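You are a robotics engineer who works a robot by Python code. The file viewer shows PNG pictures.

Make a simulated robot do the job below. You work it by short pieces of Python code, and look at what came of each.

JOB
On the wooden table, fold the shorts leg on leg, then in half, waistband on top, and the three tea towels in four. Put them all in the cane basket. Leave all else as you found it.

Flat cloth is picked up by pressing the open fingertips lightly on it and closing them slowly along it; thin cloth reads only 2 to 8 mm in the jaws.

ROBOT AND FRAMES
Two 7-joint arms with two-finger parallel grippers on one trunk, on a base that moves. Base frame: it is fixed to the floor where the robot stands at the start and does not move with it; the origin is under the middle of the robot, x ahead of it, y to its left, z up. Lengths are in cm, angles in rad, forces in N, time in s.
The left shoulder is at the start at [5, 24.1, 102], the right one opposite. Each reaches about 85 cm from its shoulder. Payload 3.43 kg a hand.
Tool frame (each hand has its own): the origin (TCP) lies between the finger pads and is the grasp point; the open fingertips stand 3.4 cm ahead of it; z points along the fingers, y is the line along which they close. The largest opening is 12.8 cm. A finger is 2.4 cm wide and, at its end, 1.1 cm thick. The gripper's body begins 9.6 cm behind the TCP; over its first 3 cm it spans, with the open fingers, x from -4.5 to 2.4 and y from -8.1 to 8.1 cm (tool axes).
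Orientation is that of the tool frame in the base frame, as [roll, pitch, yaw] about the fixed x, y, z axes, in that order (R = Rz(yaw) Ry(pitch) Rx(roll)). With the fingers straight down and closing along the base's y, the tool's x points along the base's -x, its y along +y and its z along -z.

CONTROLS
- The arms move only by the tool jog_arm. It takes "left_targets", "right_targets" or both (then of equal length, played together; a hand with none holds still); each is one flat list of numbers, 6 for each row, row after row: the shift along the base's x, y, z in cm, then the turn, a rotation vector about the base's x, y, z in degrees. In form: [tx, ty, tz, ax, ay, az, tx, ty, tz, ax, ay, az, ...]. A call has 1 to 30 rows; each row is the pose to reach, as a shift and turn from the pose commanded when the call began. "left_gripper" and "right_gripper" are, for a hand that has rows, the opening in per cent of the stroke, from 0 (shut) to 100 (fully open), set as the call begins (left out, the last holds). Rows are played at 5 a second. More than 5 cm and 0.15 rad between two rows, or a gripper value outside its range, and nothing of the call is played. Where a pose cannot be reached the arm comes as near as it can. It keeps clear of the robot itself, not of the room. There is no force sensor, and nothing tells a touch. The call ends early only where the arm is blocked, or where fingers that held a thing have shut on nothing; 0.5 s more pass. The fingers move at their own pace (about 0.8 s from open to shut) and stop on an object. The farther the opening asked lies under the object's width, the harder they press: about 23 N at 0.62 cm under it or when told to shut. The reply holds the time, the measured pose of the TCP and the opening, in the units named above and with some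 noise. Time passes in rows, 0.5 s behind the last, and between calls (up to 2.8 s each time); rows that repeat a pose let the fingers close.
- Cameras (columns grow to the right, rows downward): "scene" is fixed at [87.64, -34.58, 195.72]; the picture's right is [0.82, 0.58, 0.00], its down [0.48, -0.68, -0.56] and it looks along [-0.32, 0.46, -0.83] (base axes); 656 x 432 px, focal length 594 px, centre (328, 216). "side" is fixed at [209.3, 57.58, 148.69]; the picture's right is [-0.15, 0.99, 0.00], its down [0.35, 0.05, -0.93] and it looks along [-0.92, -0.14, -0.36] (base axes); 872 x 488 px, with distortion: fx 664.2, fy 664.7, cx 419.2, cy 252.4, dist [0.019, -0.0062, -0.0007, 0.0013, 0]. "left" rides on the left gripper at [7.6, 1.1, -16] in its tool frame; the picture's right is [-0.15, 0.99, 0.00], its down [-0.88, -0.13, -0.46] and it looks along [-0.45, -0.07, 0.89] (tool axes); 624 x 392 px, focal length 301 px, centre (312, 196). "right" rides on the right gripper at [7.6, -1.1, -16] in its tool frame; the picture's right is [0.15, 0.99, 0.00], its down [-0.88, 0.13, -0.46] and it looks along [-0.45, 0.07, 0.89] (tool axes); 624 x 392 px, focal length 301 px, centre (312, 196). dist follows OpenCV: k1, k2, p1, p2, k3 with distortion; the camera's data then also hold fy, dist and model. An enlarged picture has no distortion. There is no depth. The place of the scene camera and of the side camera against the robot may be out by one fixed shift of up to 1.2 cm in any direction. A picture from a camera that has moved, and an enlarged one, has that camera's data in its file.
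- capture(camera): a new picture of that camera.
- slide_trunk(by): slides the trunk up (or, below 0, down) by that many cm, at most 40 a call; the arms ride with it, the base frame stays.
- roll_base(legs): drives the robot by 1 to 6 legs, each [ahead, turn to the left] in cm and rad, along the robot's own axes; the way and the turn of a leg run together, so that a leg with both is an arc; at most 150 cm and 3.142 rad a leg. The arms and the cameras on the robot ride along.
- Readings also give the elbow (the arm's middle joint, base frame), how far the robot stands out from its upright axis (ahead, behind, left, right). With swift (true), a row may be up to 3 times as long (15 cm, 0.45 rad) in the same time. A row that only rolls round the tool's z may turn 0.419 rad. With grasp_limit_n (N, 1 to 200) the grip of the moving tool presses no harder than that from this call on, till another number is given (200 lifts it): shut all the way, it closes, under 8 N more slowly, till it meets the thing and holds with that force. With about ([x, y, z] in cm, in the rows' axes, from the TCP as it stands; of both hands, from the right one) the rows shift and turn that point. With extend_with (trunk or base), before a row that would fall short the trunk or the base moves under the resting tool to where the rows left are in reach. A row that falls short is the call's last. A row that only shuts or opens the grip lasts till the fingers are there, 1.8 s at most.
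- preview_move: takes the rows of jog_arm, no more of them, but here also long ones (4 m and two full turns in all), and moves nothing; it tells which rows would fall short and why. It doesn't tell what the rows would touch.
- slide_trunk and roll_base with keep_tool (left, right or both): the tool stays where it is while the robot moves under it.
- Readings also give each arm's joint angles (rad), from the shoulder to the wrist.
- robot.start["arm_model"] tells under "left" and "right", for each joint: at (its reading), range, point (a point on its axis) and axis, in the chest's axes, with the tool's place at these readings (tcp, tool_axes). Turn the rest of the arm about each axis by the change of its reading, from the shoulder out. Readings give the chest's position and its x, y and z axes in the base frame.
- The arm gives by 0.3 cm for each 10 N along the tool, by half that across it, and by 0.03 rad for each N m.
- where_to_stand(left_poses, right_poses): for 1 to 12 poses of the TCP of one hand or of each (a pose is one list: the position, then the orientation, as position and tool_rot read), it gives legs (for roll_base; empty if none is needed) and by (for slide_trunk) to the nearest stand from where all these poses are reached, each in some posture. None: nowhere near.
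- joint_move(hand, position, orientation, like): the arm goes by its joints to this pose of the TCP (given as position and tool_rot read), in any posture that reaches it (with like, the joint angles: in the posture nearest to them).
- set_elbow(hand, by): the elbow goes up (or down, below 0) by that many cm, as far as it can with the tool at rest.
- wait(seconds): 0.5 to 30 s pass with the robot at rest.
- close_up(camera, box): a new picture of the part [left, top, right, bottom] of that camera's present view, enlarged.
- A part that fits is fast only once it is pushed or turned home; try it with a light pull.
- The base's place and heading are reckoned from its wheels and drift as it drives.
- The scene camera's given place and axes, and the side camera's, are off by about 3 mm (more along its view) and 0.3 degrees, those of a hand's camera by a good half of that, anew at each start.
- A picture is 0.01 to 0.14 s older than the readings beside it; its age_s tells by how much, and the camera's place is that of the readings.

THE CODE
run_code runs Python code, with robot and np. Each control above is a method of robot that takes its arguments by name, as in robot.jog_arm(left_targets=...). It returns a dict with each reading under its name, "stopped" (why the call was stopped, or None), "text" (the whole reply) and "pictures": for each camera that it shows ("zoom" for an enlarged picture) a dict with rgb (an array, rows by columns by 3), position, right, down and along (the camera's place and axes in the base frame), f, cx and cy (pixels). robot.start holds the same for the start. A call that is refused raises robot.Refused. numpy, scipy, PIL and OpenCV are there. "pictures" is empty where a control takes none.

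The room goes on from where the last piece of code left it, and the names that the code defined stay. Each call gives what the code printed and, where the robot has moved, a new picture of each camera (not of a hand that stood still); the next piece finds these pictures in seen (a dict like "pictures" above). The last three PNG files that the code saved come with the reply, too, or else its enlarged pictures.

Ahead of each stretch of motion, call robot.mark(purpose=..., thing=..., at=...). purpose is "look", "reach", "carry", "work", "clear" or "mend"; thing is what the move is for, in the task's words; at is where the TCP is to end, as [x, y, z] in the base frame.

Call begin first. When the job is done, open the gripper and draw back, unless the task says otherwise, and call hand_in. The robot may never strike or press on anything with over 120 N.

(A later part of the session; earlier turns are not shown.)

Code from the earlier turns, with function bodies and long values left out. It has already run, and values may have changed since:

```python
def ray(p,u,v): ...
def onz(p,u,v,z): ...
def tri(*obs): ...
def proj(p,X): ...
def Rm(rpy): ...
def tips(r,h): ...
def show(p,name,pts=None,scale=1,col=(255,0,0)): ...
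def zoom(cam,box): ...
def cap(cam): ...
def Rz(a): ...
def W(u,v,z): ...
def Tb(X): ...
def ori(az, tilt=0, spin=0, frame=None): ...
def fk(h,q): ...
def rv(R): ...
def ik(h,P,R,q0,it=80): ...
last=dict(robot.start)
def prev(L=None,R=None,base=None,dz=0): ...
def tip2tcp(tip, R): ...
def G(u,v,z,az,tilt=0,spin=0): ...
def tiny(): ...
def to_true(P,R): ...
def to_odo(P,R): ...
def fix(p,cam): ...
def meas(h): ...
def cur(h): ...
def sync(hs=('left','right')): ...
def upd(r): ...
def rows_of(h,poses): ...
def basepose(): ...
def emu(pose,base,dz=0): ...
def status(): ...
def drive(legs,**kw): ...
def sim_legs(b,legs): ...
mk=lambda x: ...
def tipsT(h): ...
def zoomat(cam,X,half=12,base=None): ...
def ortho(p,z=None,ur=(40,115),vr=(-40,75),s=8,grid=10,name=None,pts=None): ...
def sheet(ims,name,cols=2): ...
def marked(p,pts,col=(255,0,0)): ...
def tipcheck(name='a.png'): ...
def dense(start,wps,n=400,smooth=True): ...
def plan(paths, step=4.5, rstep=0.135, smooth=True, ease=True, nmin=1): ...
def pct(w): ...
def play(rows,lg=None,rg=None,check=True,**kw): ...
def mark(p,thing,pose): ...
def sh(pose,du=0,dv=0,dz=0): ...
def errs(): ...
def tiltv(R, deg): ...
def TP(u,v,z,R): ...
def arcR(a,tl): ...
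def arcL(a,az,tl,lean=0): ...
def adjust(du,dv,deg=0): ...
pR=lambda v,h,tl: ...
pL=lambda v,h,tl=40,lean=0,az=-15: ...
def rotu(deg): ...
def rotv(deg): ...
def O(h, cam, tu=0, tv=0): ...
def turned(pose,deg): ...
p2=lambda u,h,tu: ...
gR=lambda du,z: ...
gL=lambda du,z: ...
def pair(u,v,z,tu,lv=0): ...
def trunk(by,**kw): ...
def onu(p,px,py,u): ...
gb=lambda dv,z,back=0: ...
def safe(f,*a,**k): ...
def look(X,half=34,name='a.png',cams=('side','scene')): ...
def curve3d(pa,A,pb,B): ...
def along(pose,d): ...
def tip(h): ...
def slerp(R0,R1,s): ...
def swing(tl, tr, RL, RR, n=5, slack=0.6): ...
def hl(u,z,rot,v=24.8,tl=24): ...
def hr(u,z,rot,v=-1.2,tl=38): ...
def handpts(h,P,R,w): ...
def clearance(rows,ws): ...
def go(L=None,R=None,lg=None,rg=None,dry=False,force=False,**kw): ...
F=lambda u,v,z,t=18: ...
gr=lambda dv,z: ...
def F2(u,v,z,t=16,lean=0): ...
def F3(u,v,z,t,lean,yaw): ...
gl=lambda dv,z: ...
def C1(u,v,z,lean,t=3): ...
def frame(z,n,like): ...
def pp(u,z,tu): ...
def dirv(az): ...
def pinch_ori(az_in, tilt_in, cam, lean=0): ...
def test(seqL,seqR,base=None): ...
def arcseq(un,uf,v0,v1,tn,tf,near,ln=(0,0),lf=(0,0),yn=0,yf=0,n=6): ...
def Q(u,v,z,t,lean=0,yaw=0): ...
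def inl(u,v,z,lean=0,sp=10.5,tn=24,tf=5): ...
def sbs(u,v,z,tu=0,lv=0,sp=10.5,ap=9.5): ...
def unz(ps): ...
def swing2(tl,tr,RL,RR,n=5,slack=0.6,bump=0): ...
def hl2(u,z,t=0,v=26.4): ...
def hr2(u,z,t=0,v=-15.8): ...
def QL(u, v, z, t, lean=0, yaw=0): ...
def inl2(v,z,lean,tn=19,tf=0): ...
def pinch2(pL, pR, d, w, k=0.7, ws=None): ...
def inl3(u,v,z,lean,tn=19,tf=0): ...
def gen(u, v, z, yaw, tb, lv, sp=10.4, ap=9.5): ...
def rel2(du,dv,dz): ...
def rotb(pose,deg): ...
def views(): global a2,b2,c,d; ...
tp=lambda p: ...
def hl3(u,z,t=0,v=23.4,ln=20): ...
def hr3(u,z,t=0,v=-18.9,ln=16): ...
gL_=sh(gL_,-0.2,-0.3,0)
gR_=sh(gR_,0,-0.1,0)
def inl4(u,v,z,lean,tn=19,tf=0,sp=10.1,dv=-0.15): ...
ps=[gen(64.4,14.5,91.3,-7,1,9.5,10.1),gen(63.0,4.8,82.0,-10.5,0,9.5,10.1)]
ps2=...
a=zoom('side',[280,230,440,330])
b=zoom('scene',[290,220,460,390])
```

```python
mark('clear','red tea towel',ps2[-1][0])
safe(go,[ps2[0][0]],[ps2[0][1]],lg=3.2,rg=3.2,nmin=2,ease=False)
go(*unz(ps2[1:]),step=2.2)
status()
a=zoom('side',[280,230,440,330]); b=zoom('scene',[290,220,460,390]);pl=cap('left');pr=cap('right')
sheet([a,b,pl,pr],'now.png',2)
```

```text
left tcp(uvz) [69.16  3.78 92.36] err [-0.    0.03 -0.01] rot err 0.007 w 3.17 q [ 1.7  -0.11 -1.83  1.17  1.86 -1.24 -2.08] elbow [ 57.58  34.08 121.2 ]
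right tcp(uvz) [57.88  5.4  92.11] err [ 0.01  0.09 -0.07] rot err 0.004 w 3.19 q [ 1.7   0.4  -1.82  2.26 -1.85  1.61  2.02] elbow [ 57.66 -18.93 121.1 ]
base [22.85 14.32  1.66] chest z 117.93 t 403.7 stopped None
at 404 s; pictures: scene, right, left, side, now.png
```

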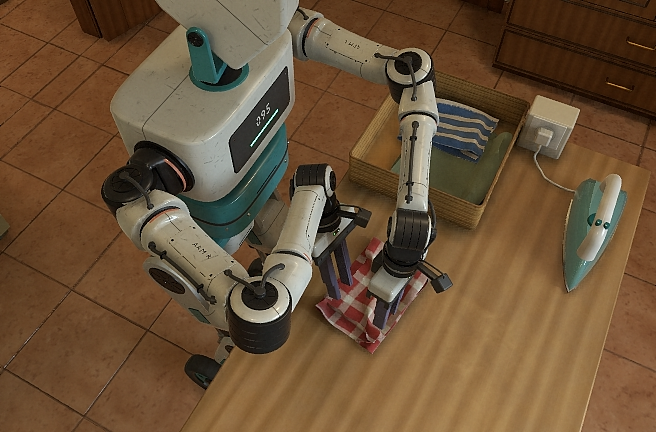

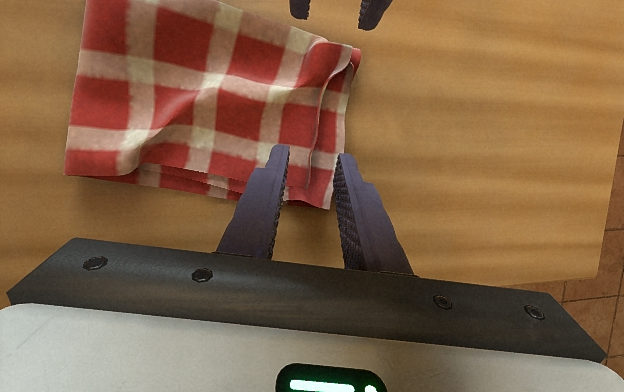

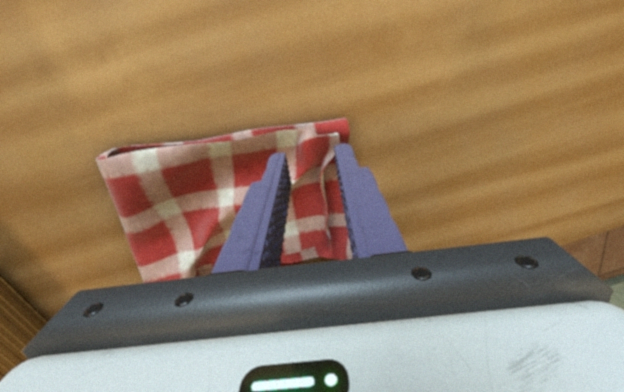

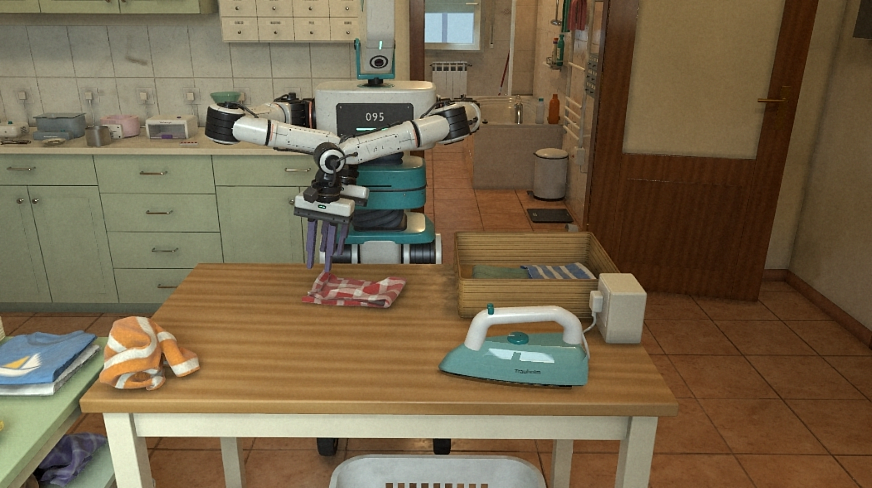

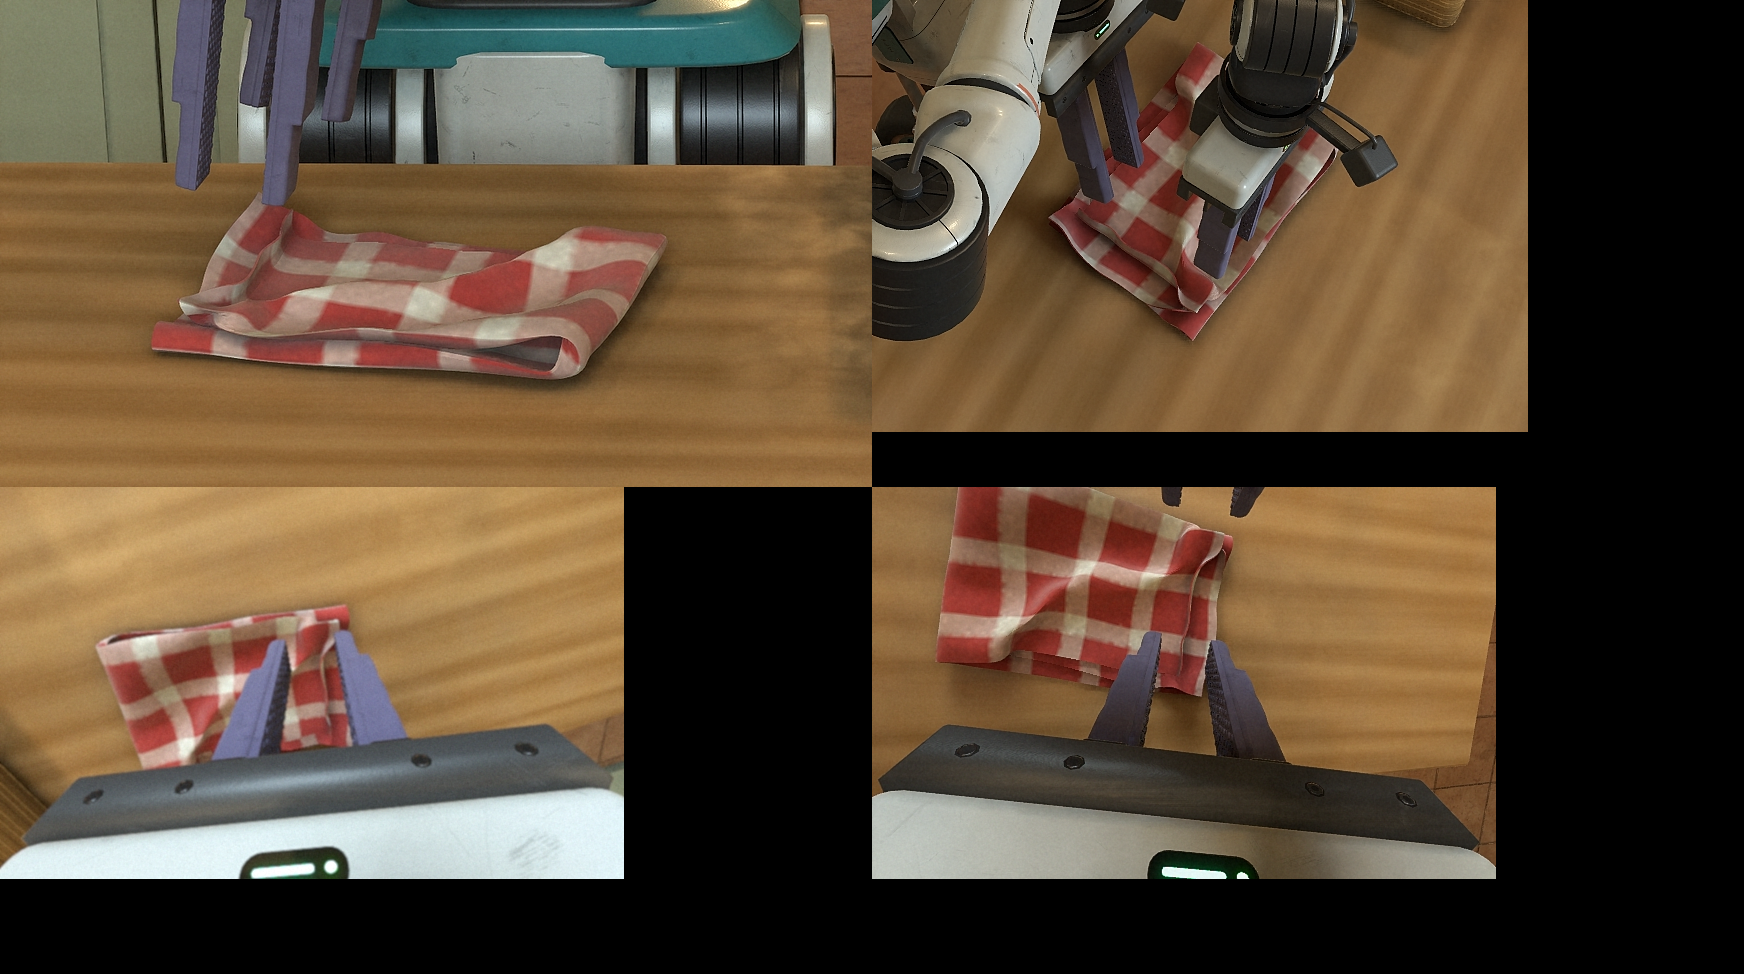

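```python
X,e=tri((a,665,237),(pr,64,175));print(Tb(X).round(1),e)
X,e=tri((b,327,43),(pr,64,175));print(Tb(X).round(1),e)
X,e=tri((a,583,358),(pl,97,158));print(Tb(X).round(1),e)
X,e=tri((a,152,345),(pl,346,118));print(Tb(X).round(1),e)
X,e=tri((b,177,217),(pr,330,209));print(Tb(X).round(1),e)
```

```text
[57.9 23.9 81.6] [0.01, 0.01]
[57.7 24.9 79.5] [0.17, 0.17]
[73.  20.4 81.6] [0.14, 0.14]
[69.3 -1.3 80.5] [0.1, 0.1]
[54.5  1.8 82.3] [0.01, 0.01]
at 404 s; pictures: none, as the robot has not moved
```

```python
def yawed(p,deg):
    T=p[0]+3.4*p[1][:,2];R=Rz(np.radians(deg))@p[1];return T-3.4*R[:,2],R
gL_,gR_=gen(65.05,20.5,80.1,-13,5,9.5,10.4);gR_=yawed(sh(gR_,0,0,0.39),20)
L=[sh(gL_,-1,-7,8),sh(gL_,0,0,5),sh(gL_,0,0,2.5)];R=[sh(gR_,-0.5,-7,8),sh(gR_,0,0,5),sh(gR_,0,0,2.5)]
print(go(L+[gL_],R+[gR_],lg=5.4,rg=5.6,dry=True))
mark('reach','red tea towel, fold',gL_)
go(L,R,lg=5.4,rg=5.6)
status()
a=zoom('side',[340,230,470,330]); b=zoom('scene',[320,180,480,330])
sheet([a,b,cap('left'),cap('right')],'now.png',2)
```

```text
(7, 'every row is in reach')
left tcp(uvz) [70.2  19.64 86.03] err [0.01 0.02 0.04] rot err 0.006 w 5.37 q [ 1.66  0.28 -1.97  1.49  1.75 -1.14 -2.24] elbow [ 57.02  46.4  119.9 ]
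right tcp(uvz) [58.92 21.91 86.21] err [0.07 0.09 0.02] rot err 0.003 w 5.58 q [ 1.55 -0.06 -1.86  1.81 -1.97  1.46  1.84] elbow [ 58.96  -4.96 116.7 ]
base [22.85 14.32  1.66] chest z 117.98 t 405.4 stopped None
at 406 s; pictures: scene, right, left, side, now.png
```

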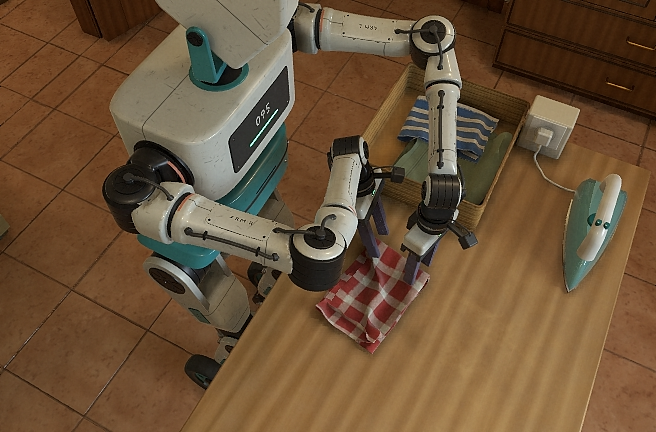

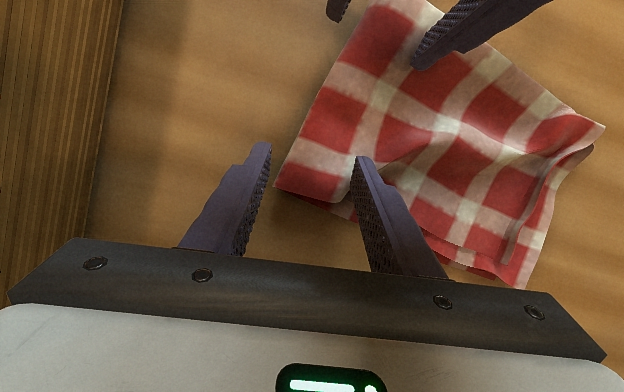

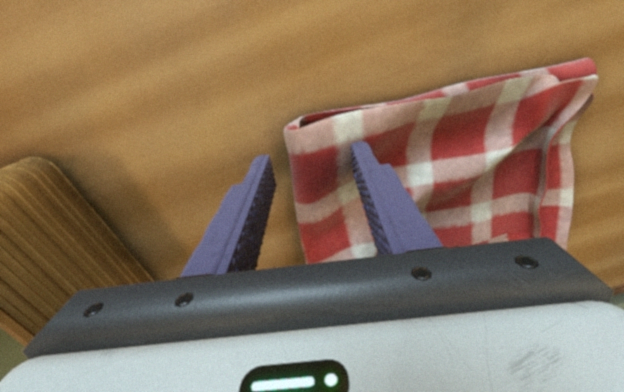

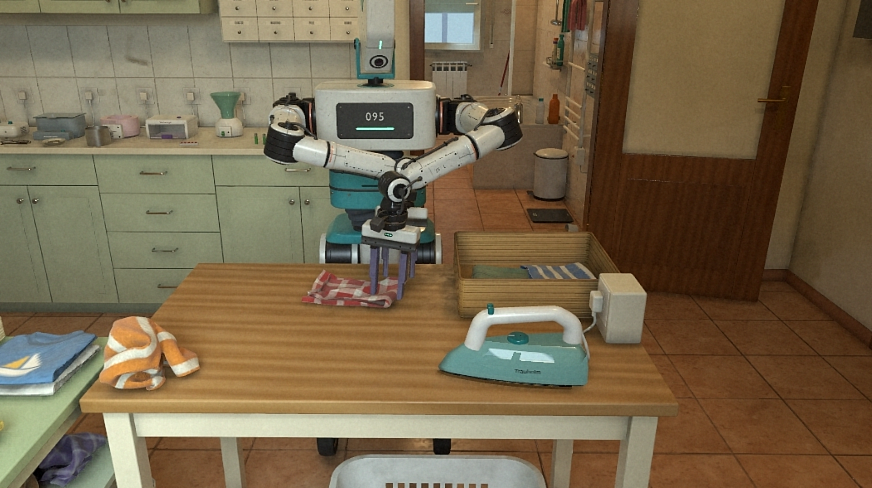

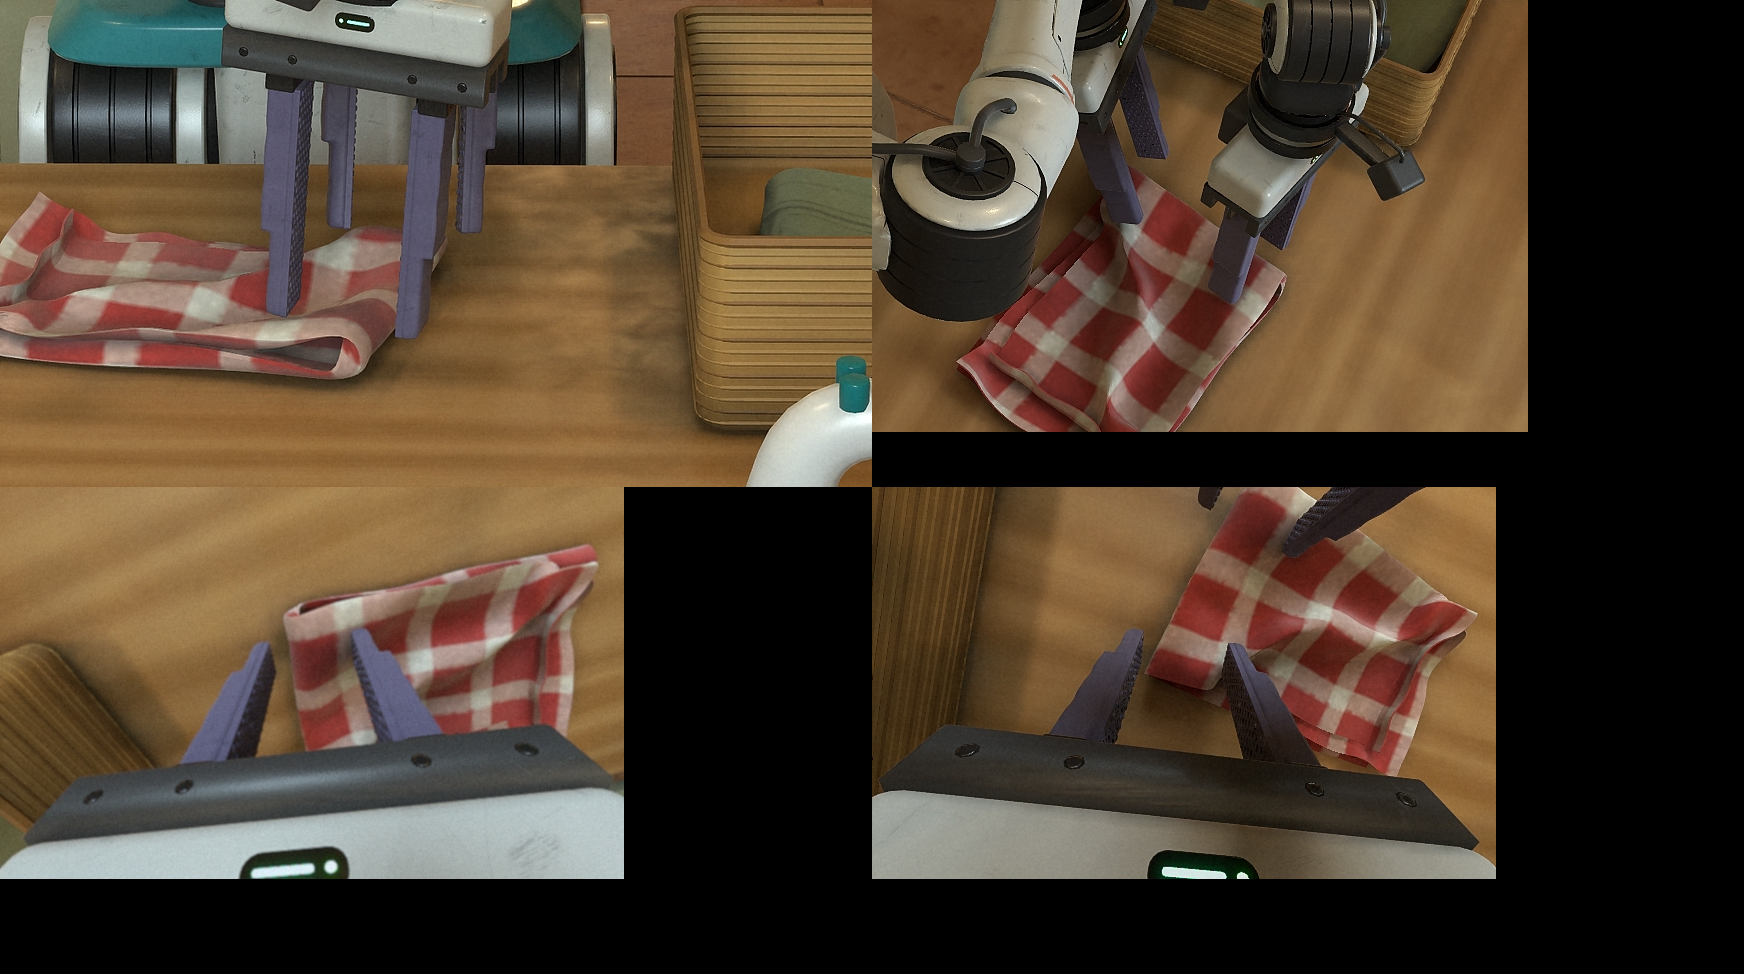

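```python
gL_=sh(gL_,0.3,-0.3,0);gR_=sh(gR_,0.5,-0.3,0)
go([gL_],[gR_],step=1.3);print(errs())
print(pinch2(gL_,gR_,(-0.15,-0.99),5.5,k=0.6));print(errs())
a=zoom('side',[350,250,450,320]); b=zoom('scene',[335,215,435,305])
sheet([a,b,zoom('left',[240,90,420,220]),zoom('right',[240,90,420,240])],'now.png',2)
```

```text
{'left': (array([-0.02,  0.04,  0.27]), 0.008, 5.38), 'right': (array([-0.  ,  0.04,  0.18]), 0.005, 5.56)}
left tcp(uvz) [70.3  18.16 83.77] err [0. 0. 0.] rot err 0.000 w 1.66 q [ 1.61  0.23 -1.97  1.43  1.71 -1.12 -2.23] elbow [ 57.47  44.72 118.2 ]
right tcp(uvz) [59.28 20.41 83.95] err [0. 0. 0.] rot err 0.000 w 1.61 q [ 1.51 -0.02 -1.91  1.84 -2.04  1.43  1.85] elbow [ 59.09  -6.1  115.6 ]
base [22.85 14.32  1.66] chest z 117.96 t 409.4 stopped stopped in row 2 (left hand): the held thing left the tool; the commanded pose is now the measured one
(note) stopped: stopped in row 2 (left hand): the held thing left the tool; the commanded pose is now the measured one
[(3.43, 3.22), (1.66, 1.61), (0.74, 0.72)]
{'left': (array([0.1, 0. , 0.4]), 0.006, 0.74), 'right': (array([0.25, 0.08, 0.25]), 0.006, 0.72)}
at 411 s; pictures: scene, right, left, side, now.png
```

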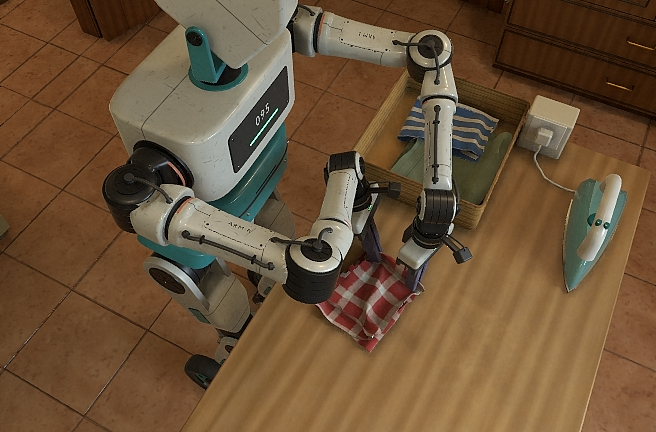

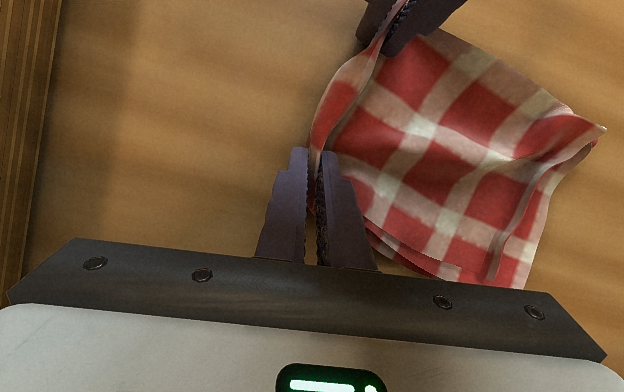

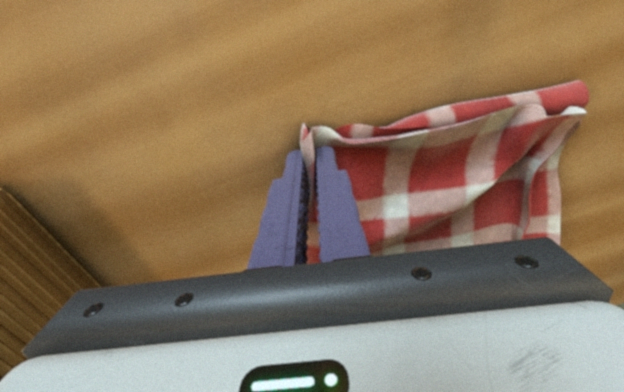

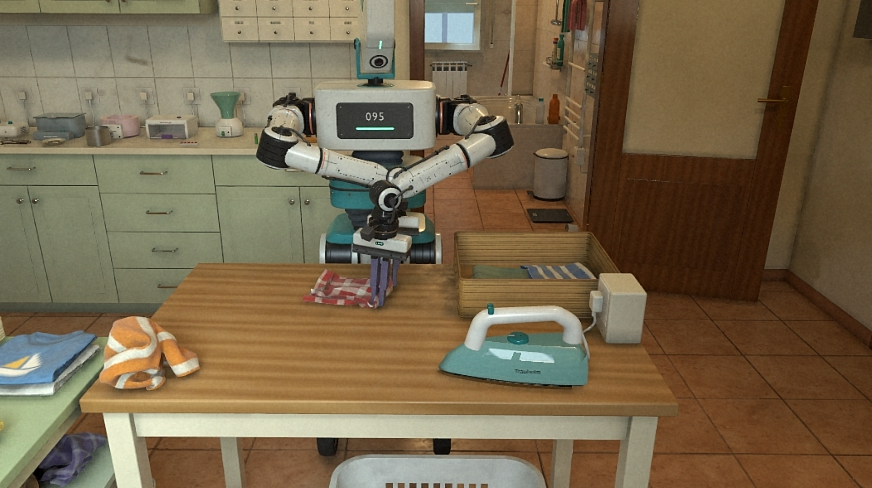

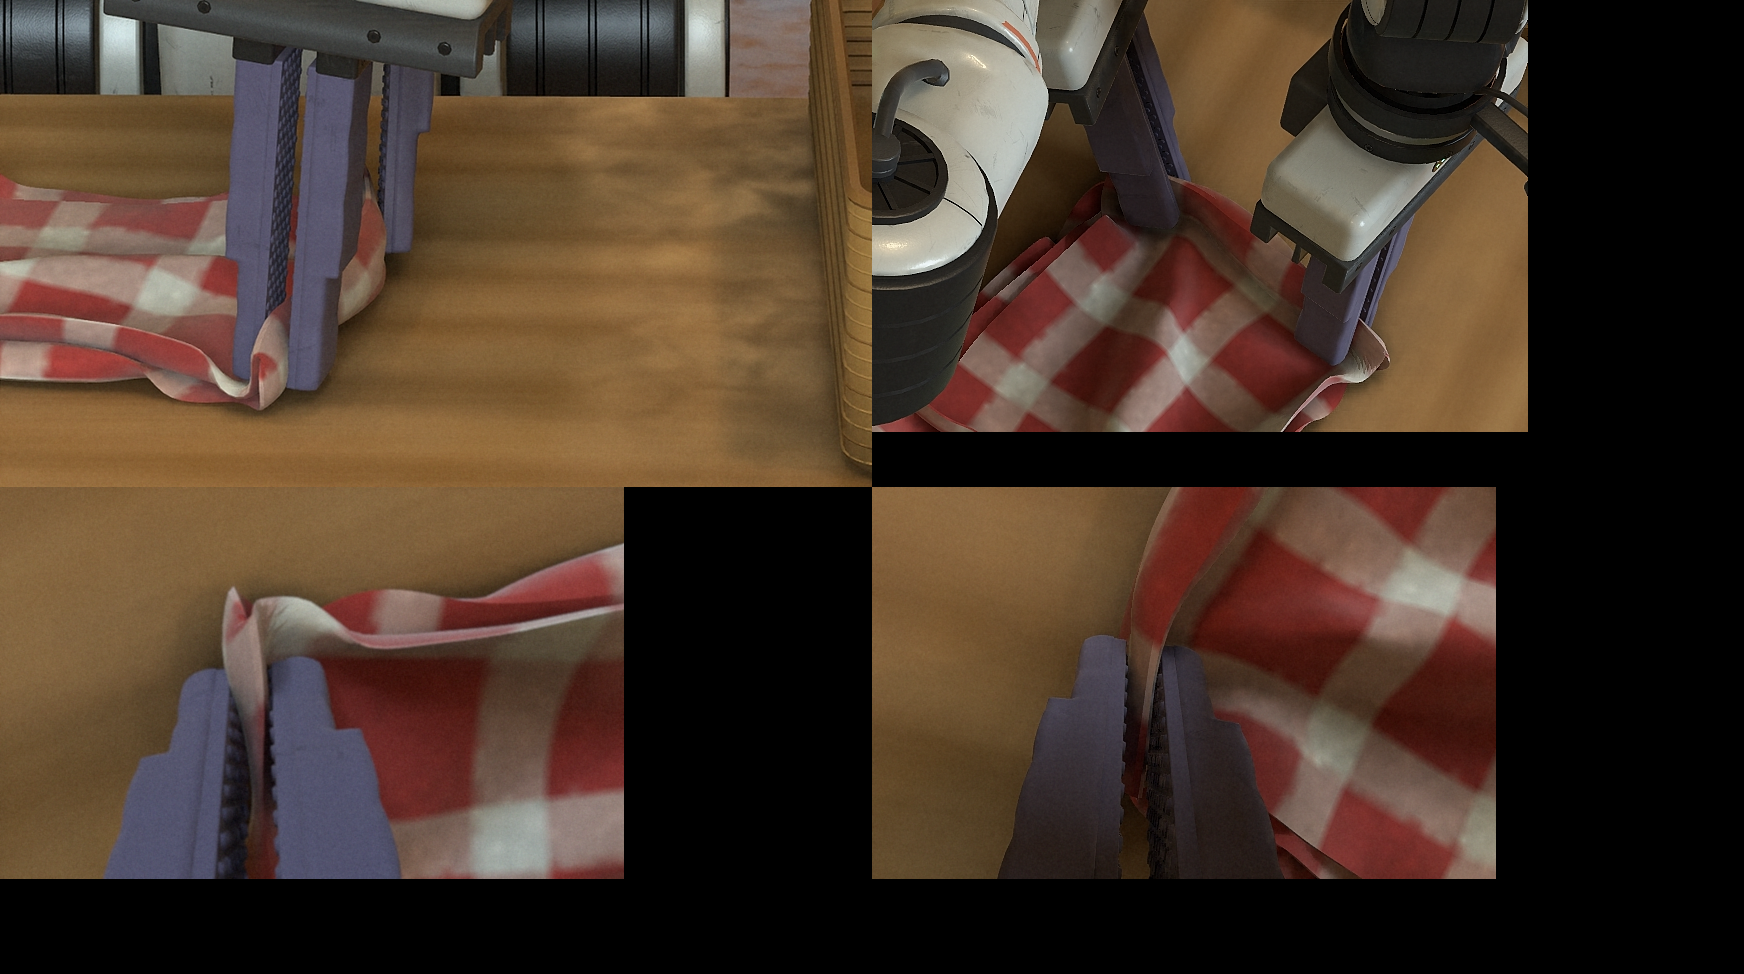

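```python
b0=basepose();B=(b0[0],b0[1],23)
pe=[emu(p,B) for p in gen(69,46,115,90,28,9.5,10.2)]
l1,r1=rel2(0,-0.3,3)
ps=[(l1,yawed(r1,-5)),gen(65,16,90,-13,5,9.5,10.2),gen(66,14,103,-8,5,9.5,10.2),gen(71,17,112,25,12,9.5,10.2),tuple(pe)]
print(go(*unz(ps),dry=True),Tb(pe[0][0]))
mark('carry','red tea towel',gen(69,46,115,90,28,9.5)[0])
safe(go,*unz(ps),step=3.2)
print(last['left_width'],last['right_width'])
assert min(last['left_width'],last['right_width'])>0.25
r=drive([[0,np.radians(23-basepose()[2])]])
status()
a=zoom('side',[420,130,620,300]); b=zoom('scene',[390,20,560,220])
sheet([a,b,cap('left'),cap('right')],'now.png',2)
```

```text
(18, 'every row is in reach') [ 77.73  32.36 118.  ]
0.44 0.52
left tcp(uvz) [ 67.55  51.16 117.86] err [0. 0. 0.] rot err 0.000 w 0.43 q [ 2.23  0.69 -1.84  1.59  1.85 -1.29 -1.07] elbow [ 29.42  63.22 133.1 ]
right tcp(uvz) [ 67.61  39.95 117.68] err [0. 0. 0.] rot err 0.000 w 0.51 q [ 2.    0.12 -1.46  1.49 -1.69  1.53  0.15] elbow [ 63.09   3.62 131.2 ]
base [22.5  14.6  22.68] chest z 117.97 t 417.4 stopped None
at 418 s; pictures: scene, right, left, side, now.png
```

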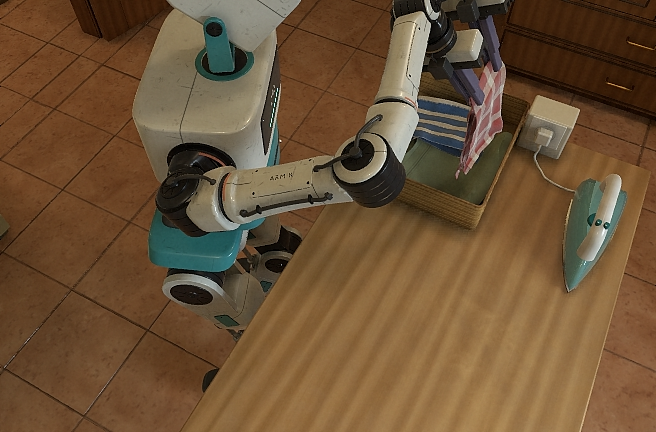

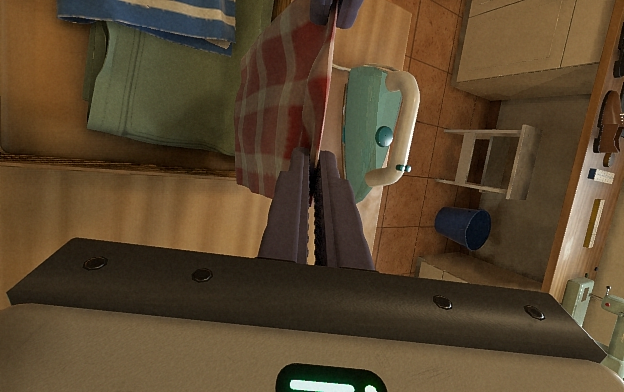

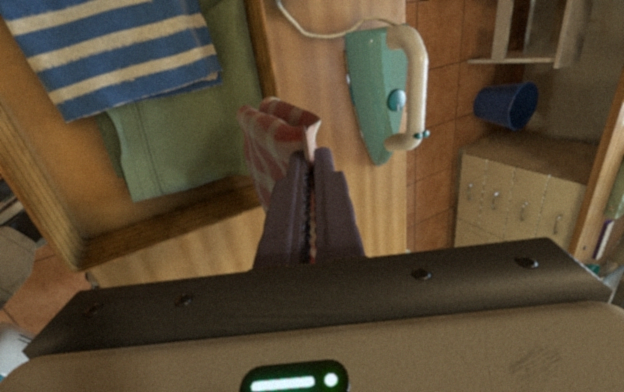

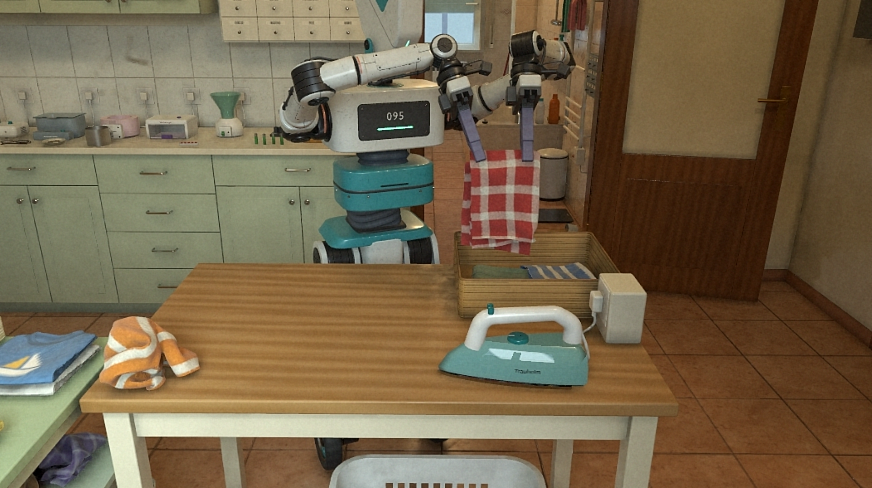

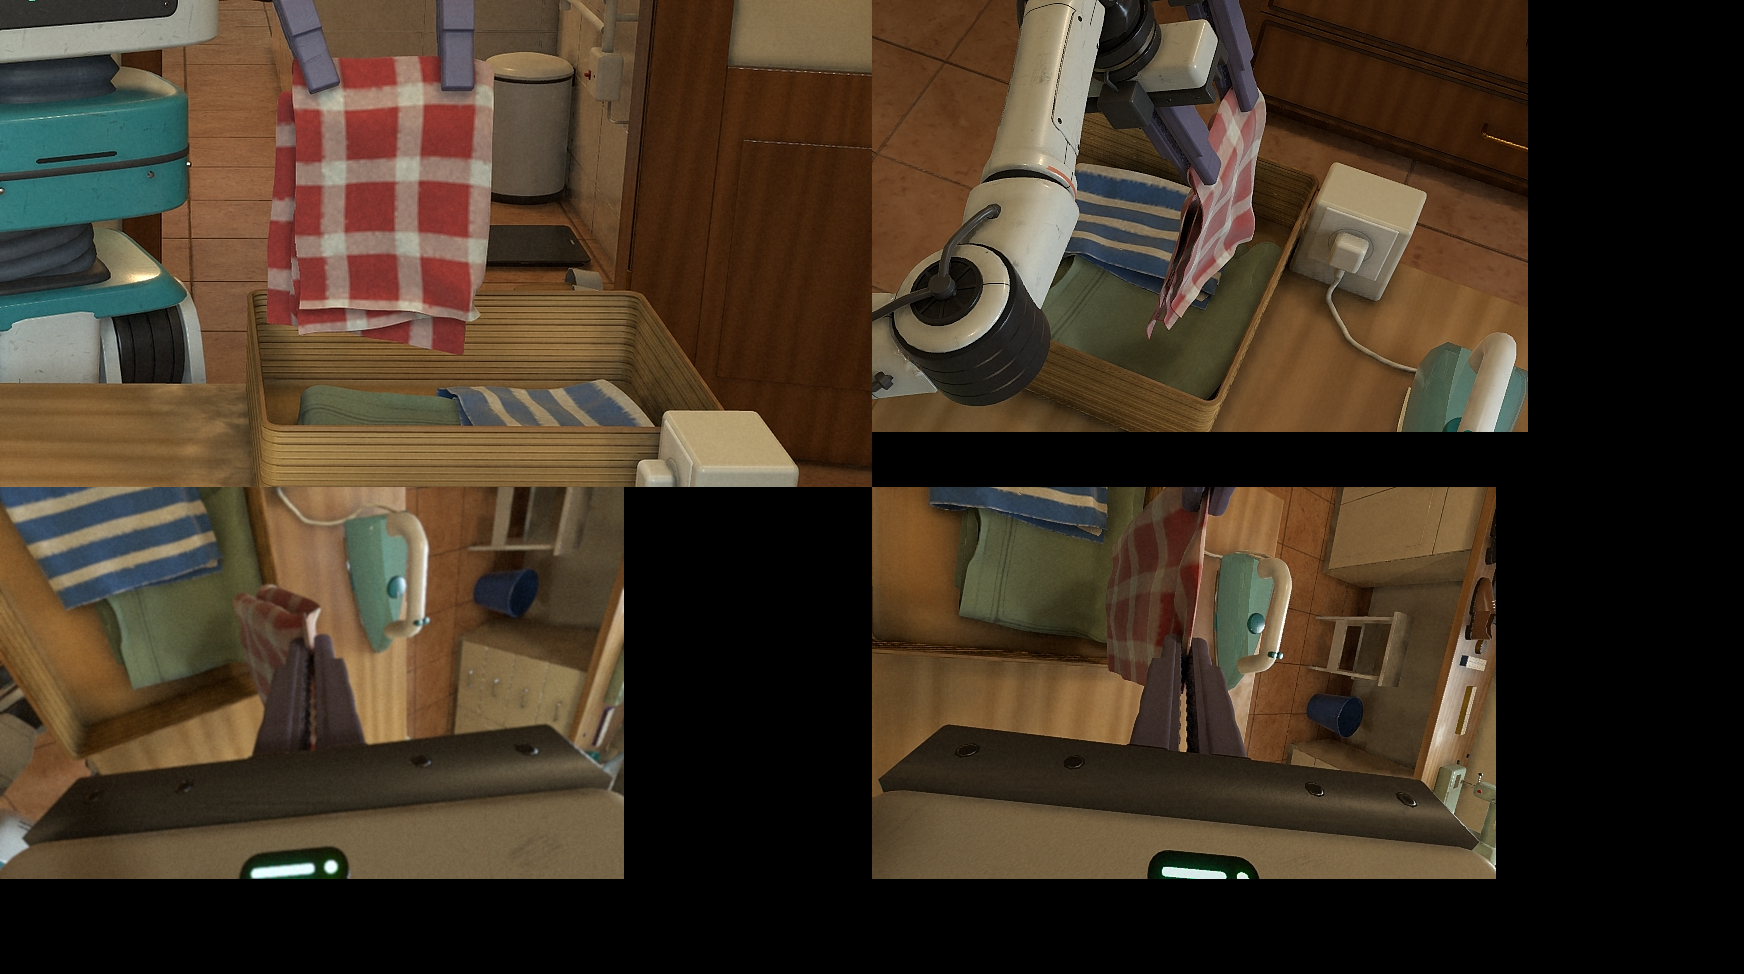

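```python
a=zoom('side',[440,140,560,265]); b=zoom('scene',[440,90,530,190]);c=zoom('right',[200,0,360,210])
sheet([a,b,c],'now.png',2);tipcheck()
```

```text
at 419 s; pictures: now.png, a.png
```

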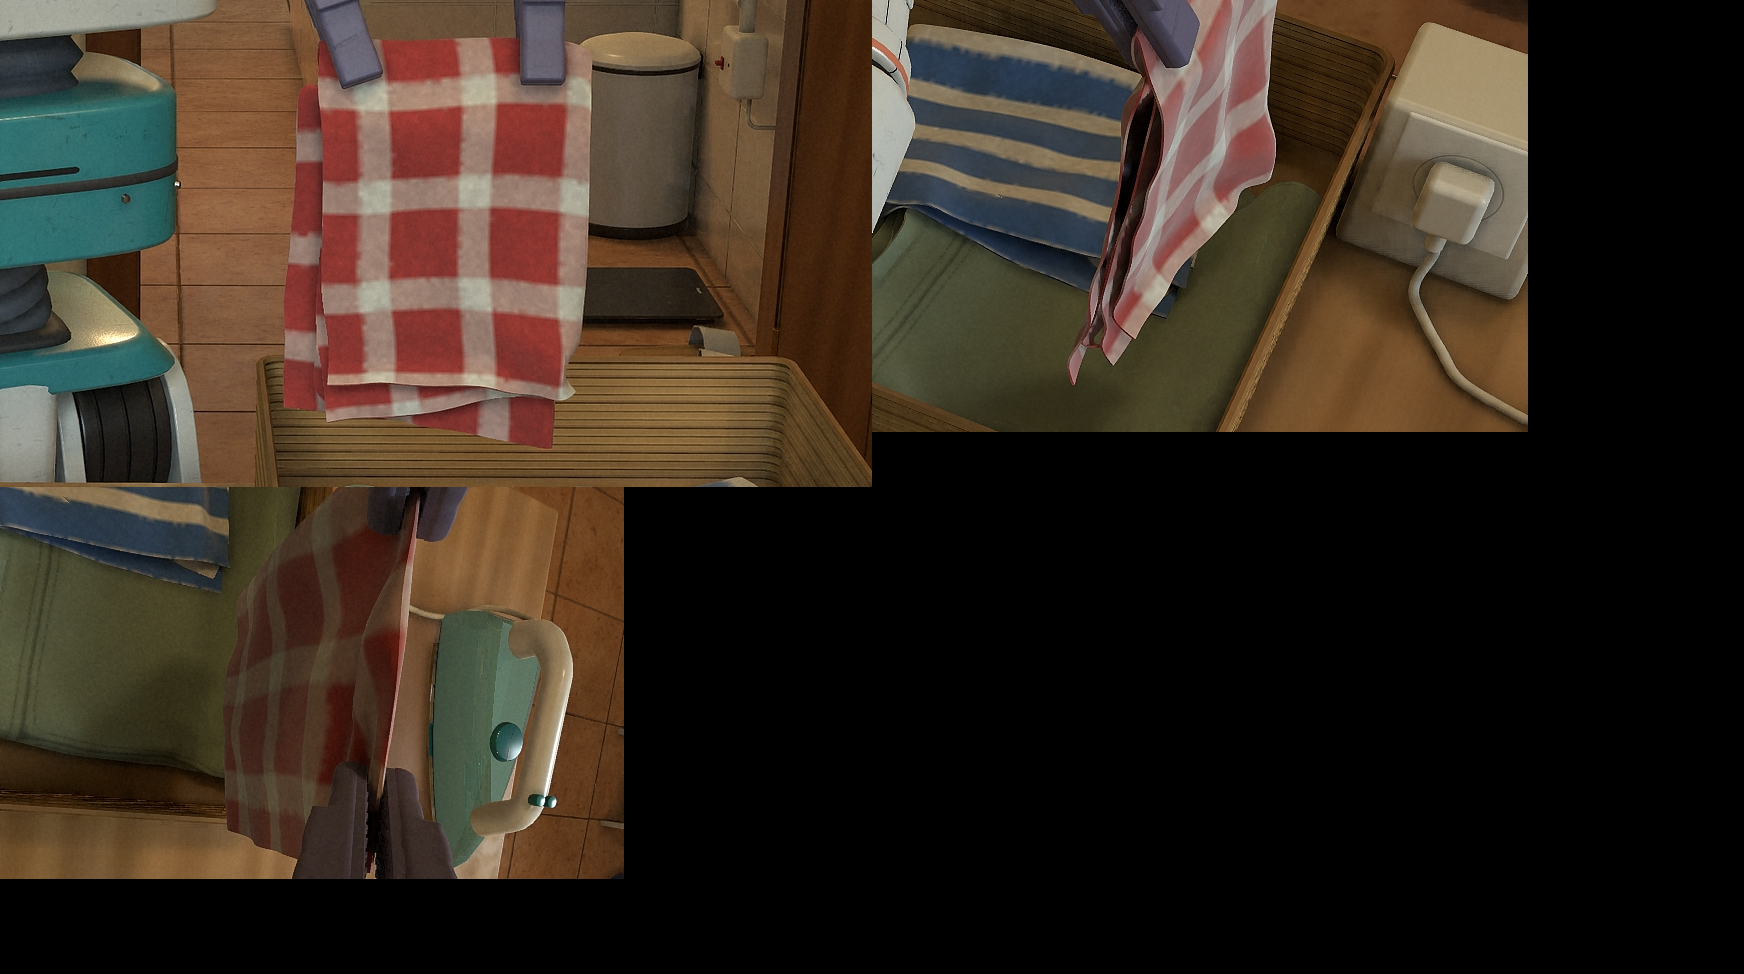

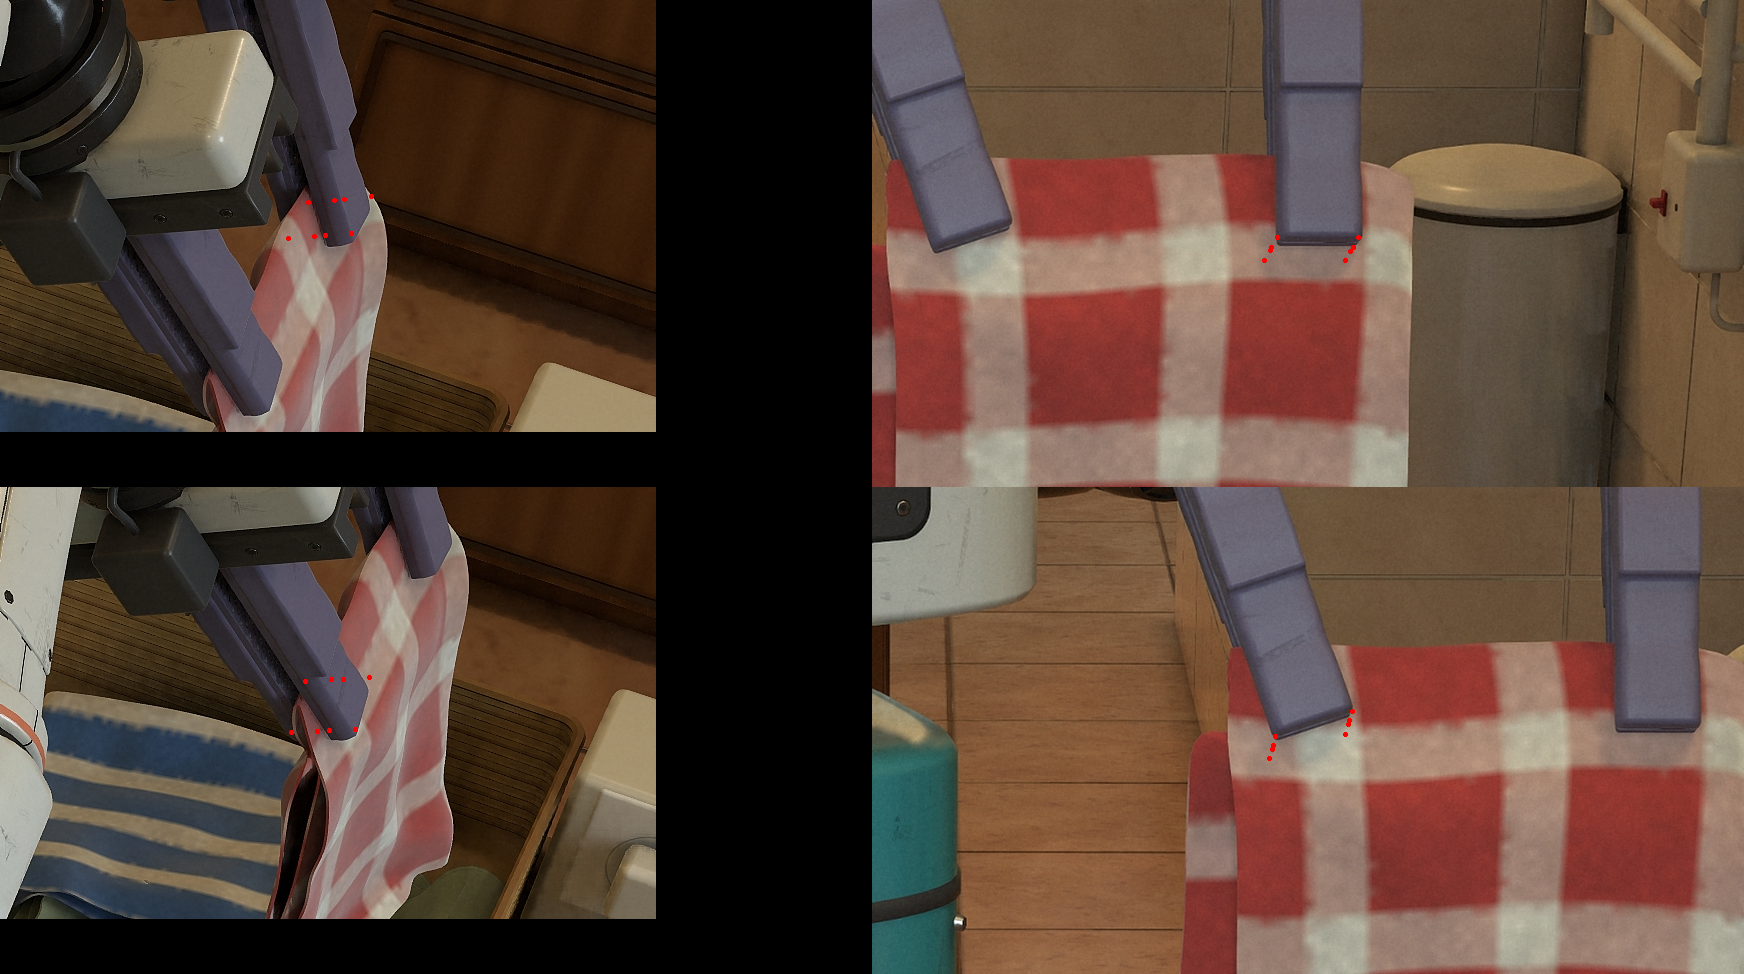

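```python
for o in(((a,284,407),(b,202,385)),((a,327,421),(b,241,365)),((a,573,396),(b,400,178)),((a,330,385),(b,258,338))):
    X,e=tri(*o);print(Tb(X).round(1),e)
print(onu(a,552,448,70.5).round(1),tip('left'),tip('right'))
```

```text
[70.1 36.8 95.5] [0.25, 0.25]
[71.4 39.3 95. ] [0.28, 0.28]
[74.5 53.  97.6] [0.58, 0.58]
[71.7 39.4 97.4] [0.31, 0.31]
[70.5 53.  93.3] [ 69.15  51.17 114.86] [ 69.12  41.04 114.84]
at 419 s; pictures: none, as the robot has not moved
```

```python
way=[(70,47.5,110,30),(70.9,47.7,106.2,31),(73.0,47.7,104.4,32),(71.8,47.7,102,31),(67.5,47.5,98.5,29),(62,47.2,94,25)]
ps=[gen(u,v,z,90,t,9.5,10.1) for u,v,z,t in way]
end=[gen(57,46.9,89.3,90,21,9.5,10.1),gen(53.4,46.8,85.3,90,17,9.5,10.1)]
print(go(*unz(ps+end+[gen(50,46.8,85.3,90,2,9.5)]),dry=True))
mark('carry','red tea towel',end[-1][0])
safe(go,*unz(ps),step=1.9)
status()
a=zoom('scene',[410,100,530,210]);c=zoom('left',[170,20,470,240]);d=zoom('right',[170,0,470,240]);e=zoom('side',[440,200,580,300])
sheet([a,c,d,e],'now.png',2)
```

```text
clearance {('right', 'basket right'): (1.7, 9)}
(12, 'every row is in reach')
left tcp(uvz) [60.51 52.27 97.05] err [-0.06  0.02 -0.03] rot err 0.005 w 0.43 q [ 1.99  0.93 -2.06  2.04  1.43 -0.99 -0.82] elbow [ 25.67  67.83 125.2 ]
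right tcp(uvz) [60.58 41.1  96.88] err [-0.06  0.06 -0.03] rot err 0.003 w 0.51 q [ 1.69  0.04 -1.71  1.76 -2.02  1.37  0.57] elbow [ 64.72   7.01 121.5 ]
base [22.5  14.6  22.68] chest z 117.95 t 422.2 stopped None
at 423 s; pictures: scene, right, left, side, now.png
```

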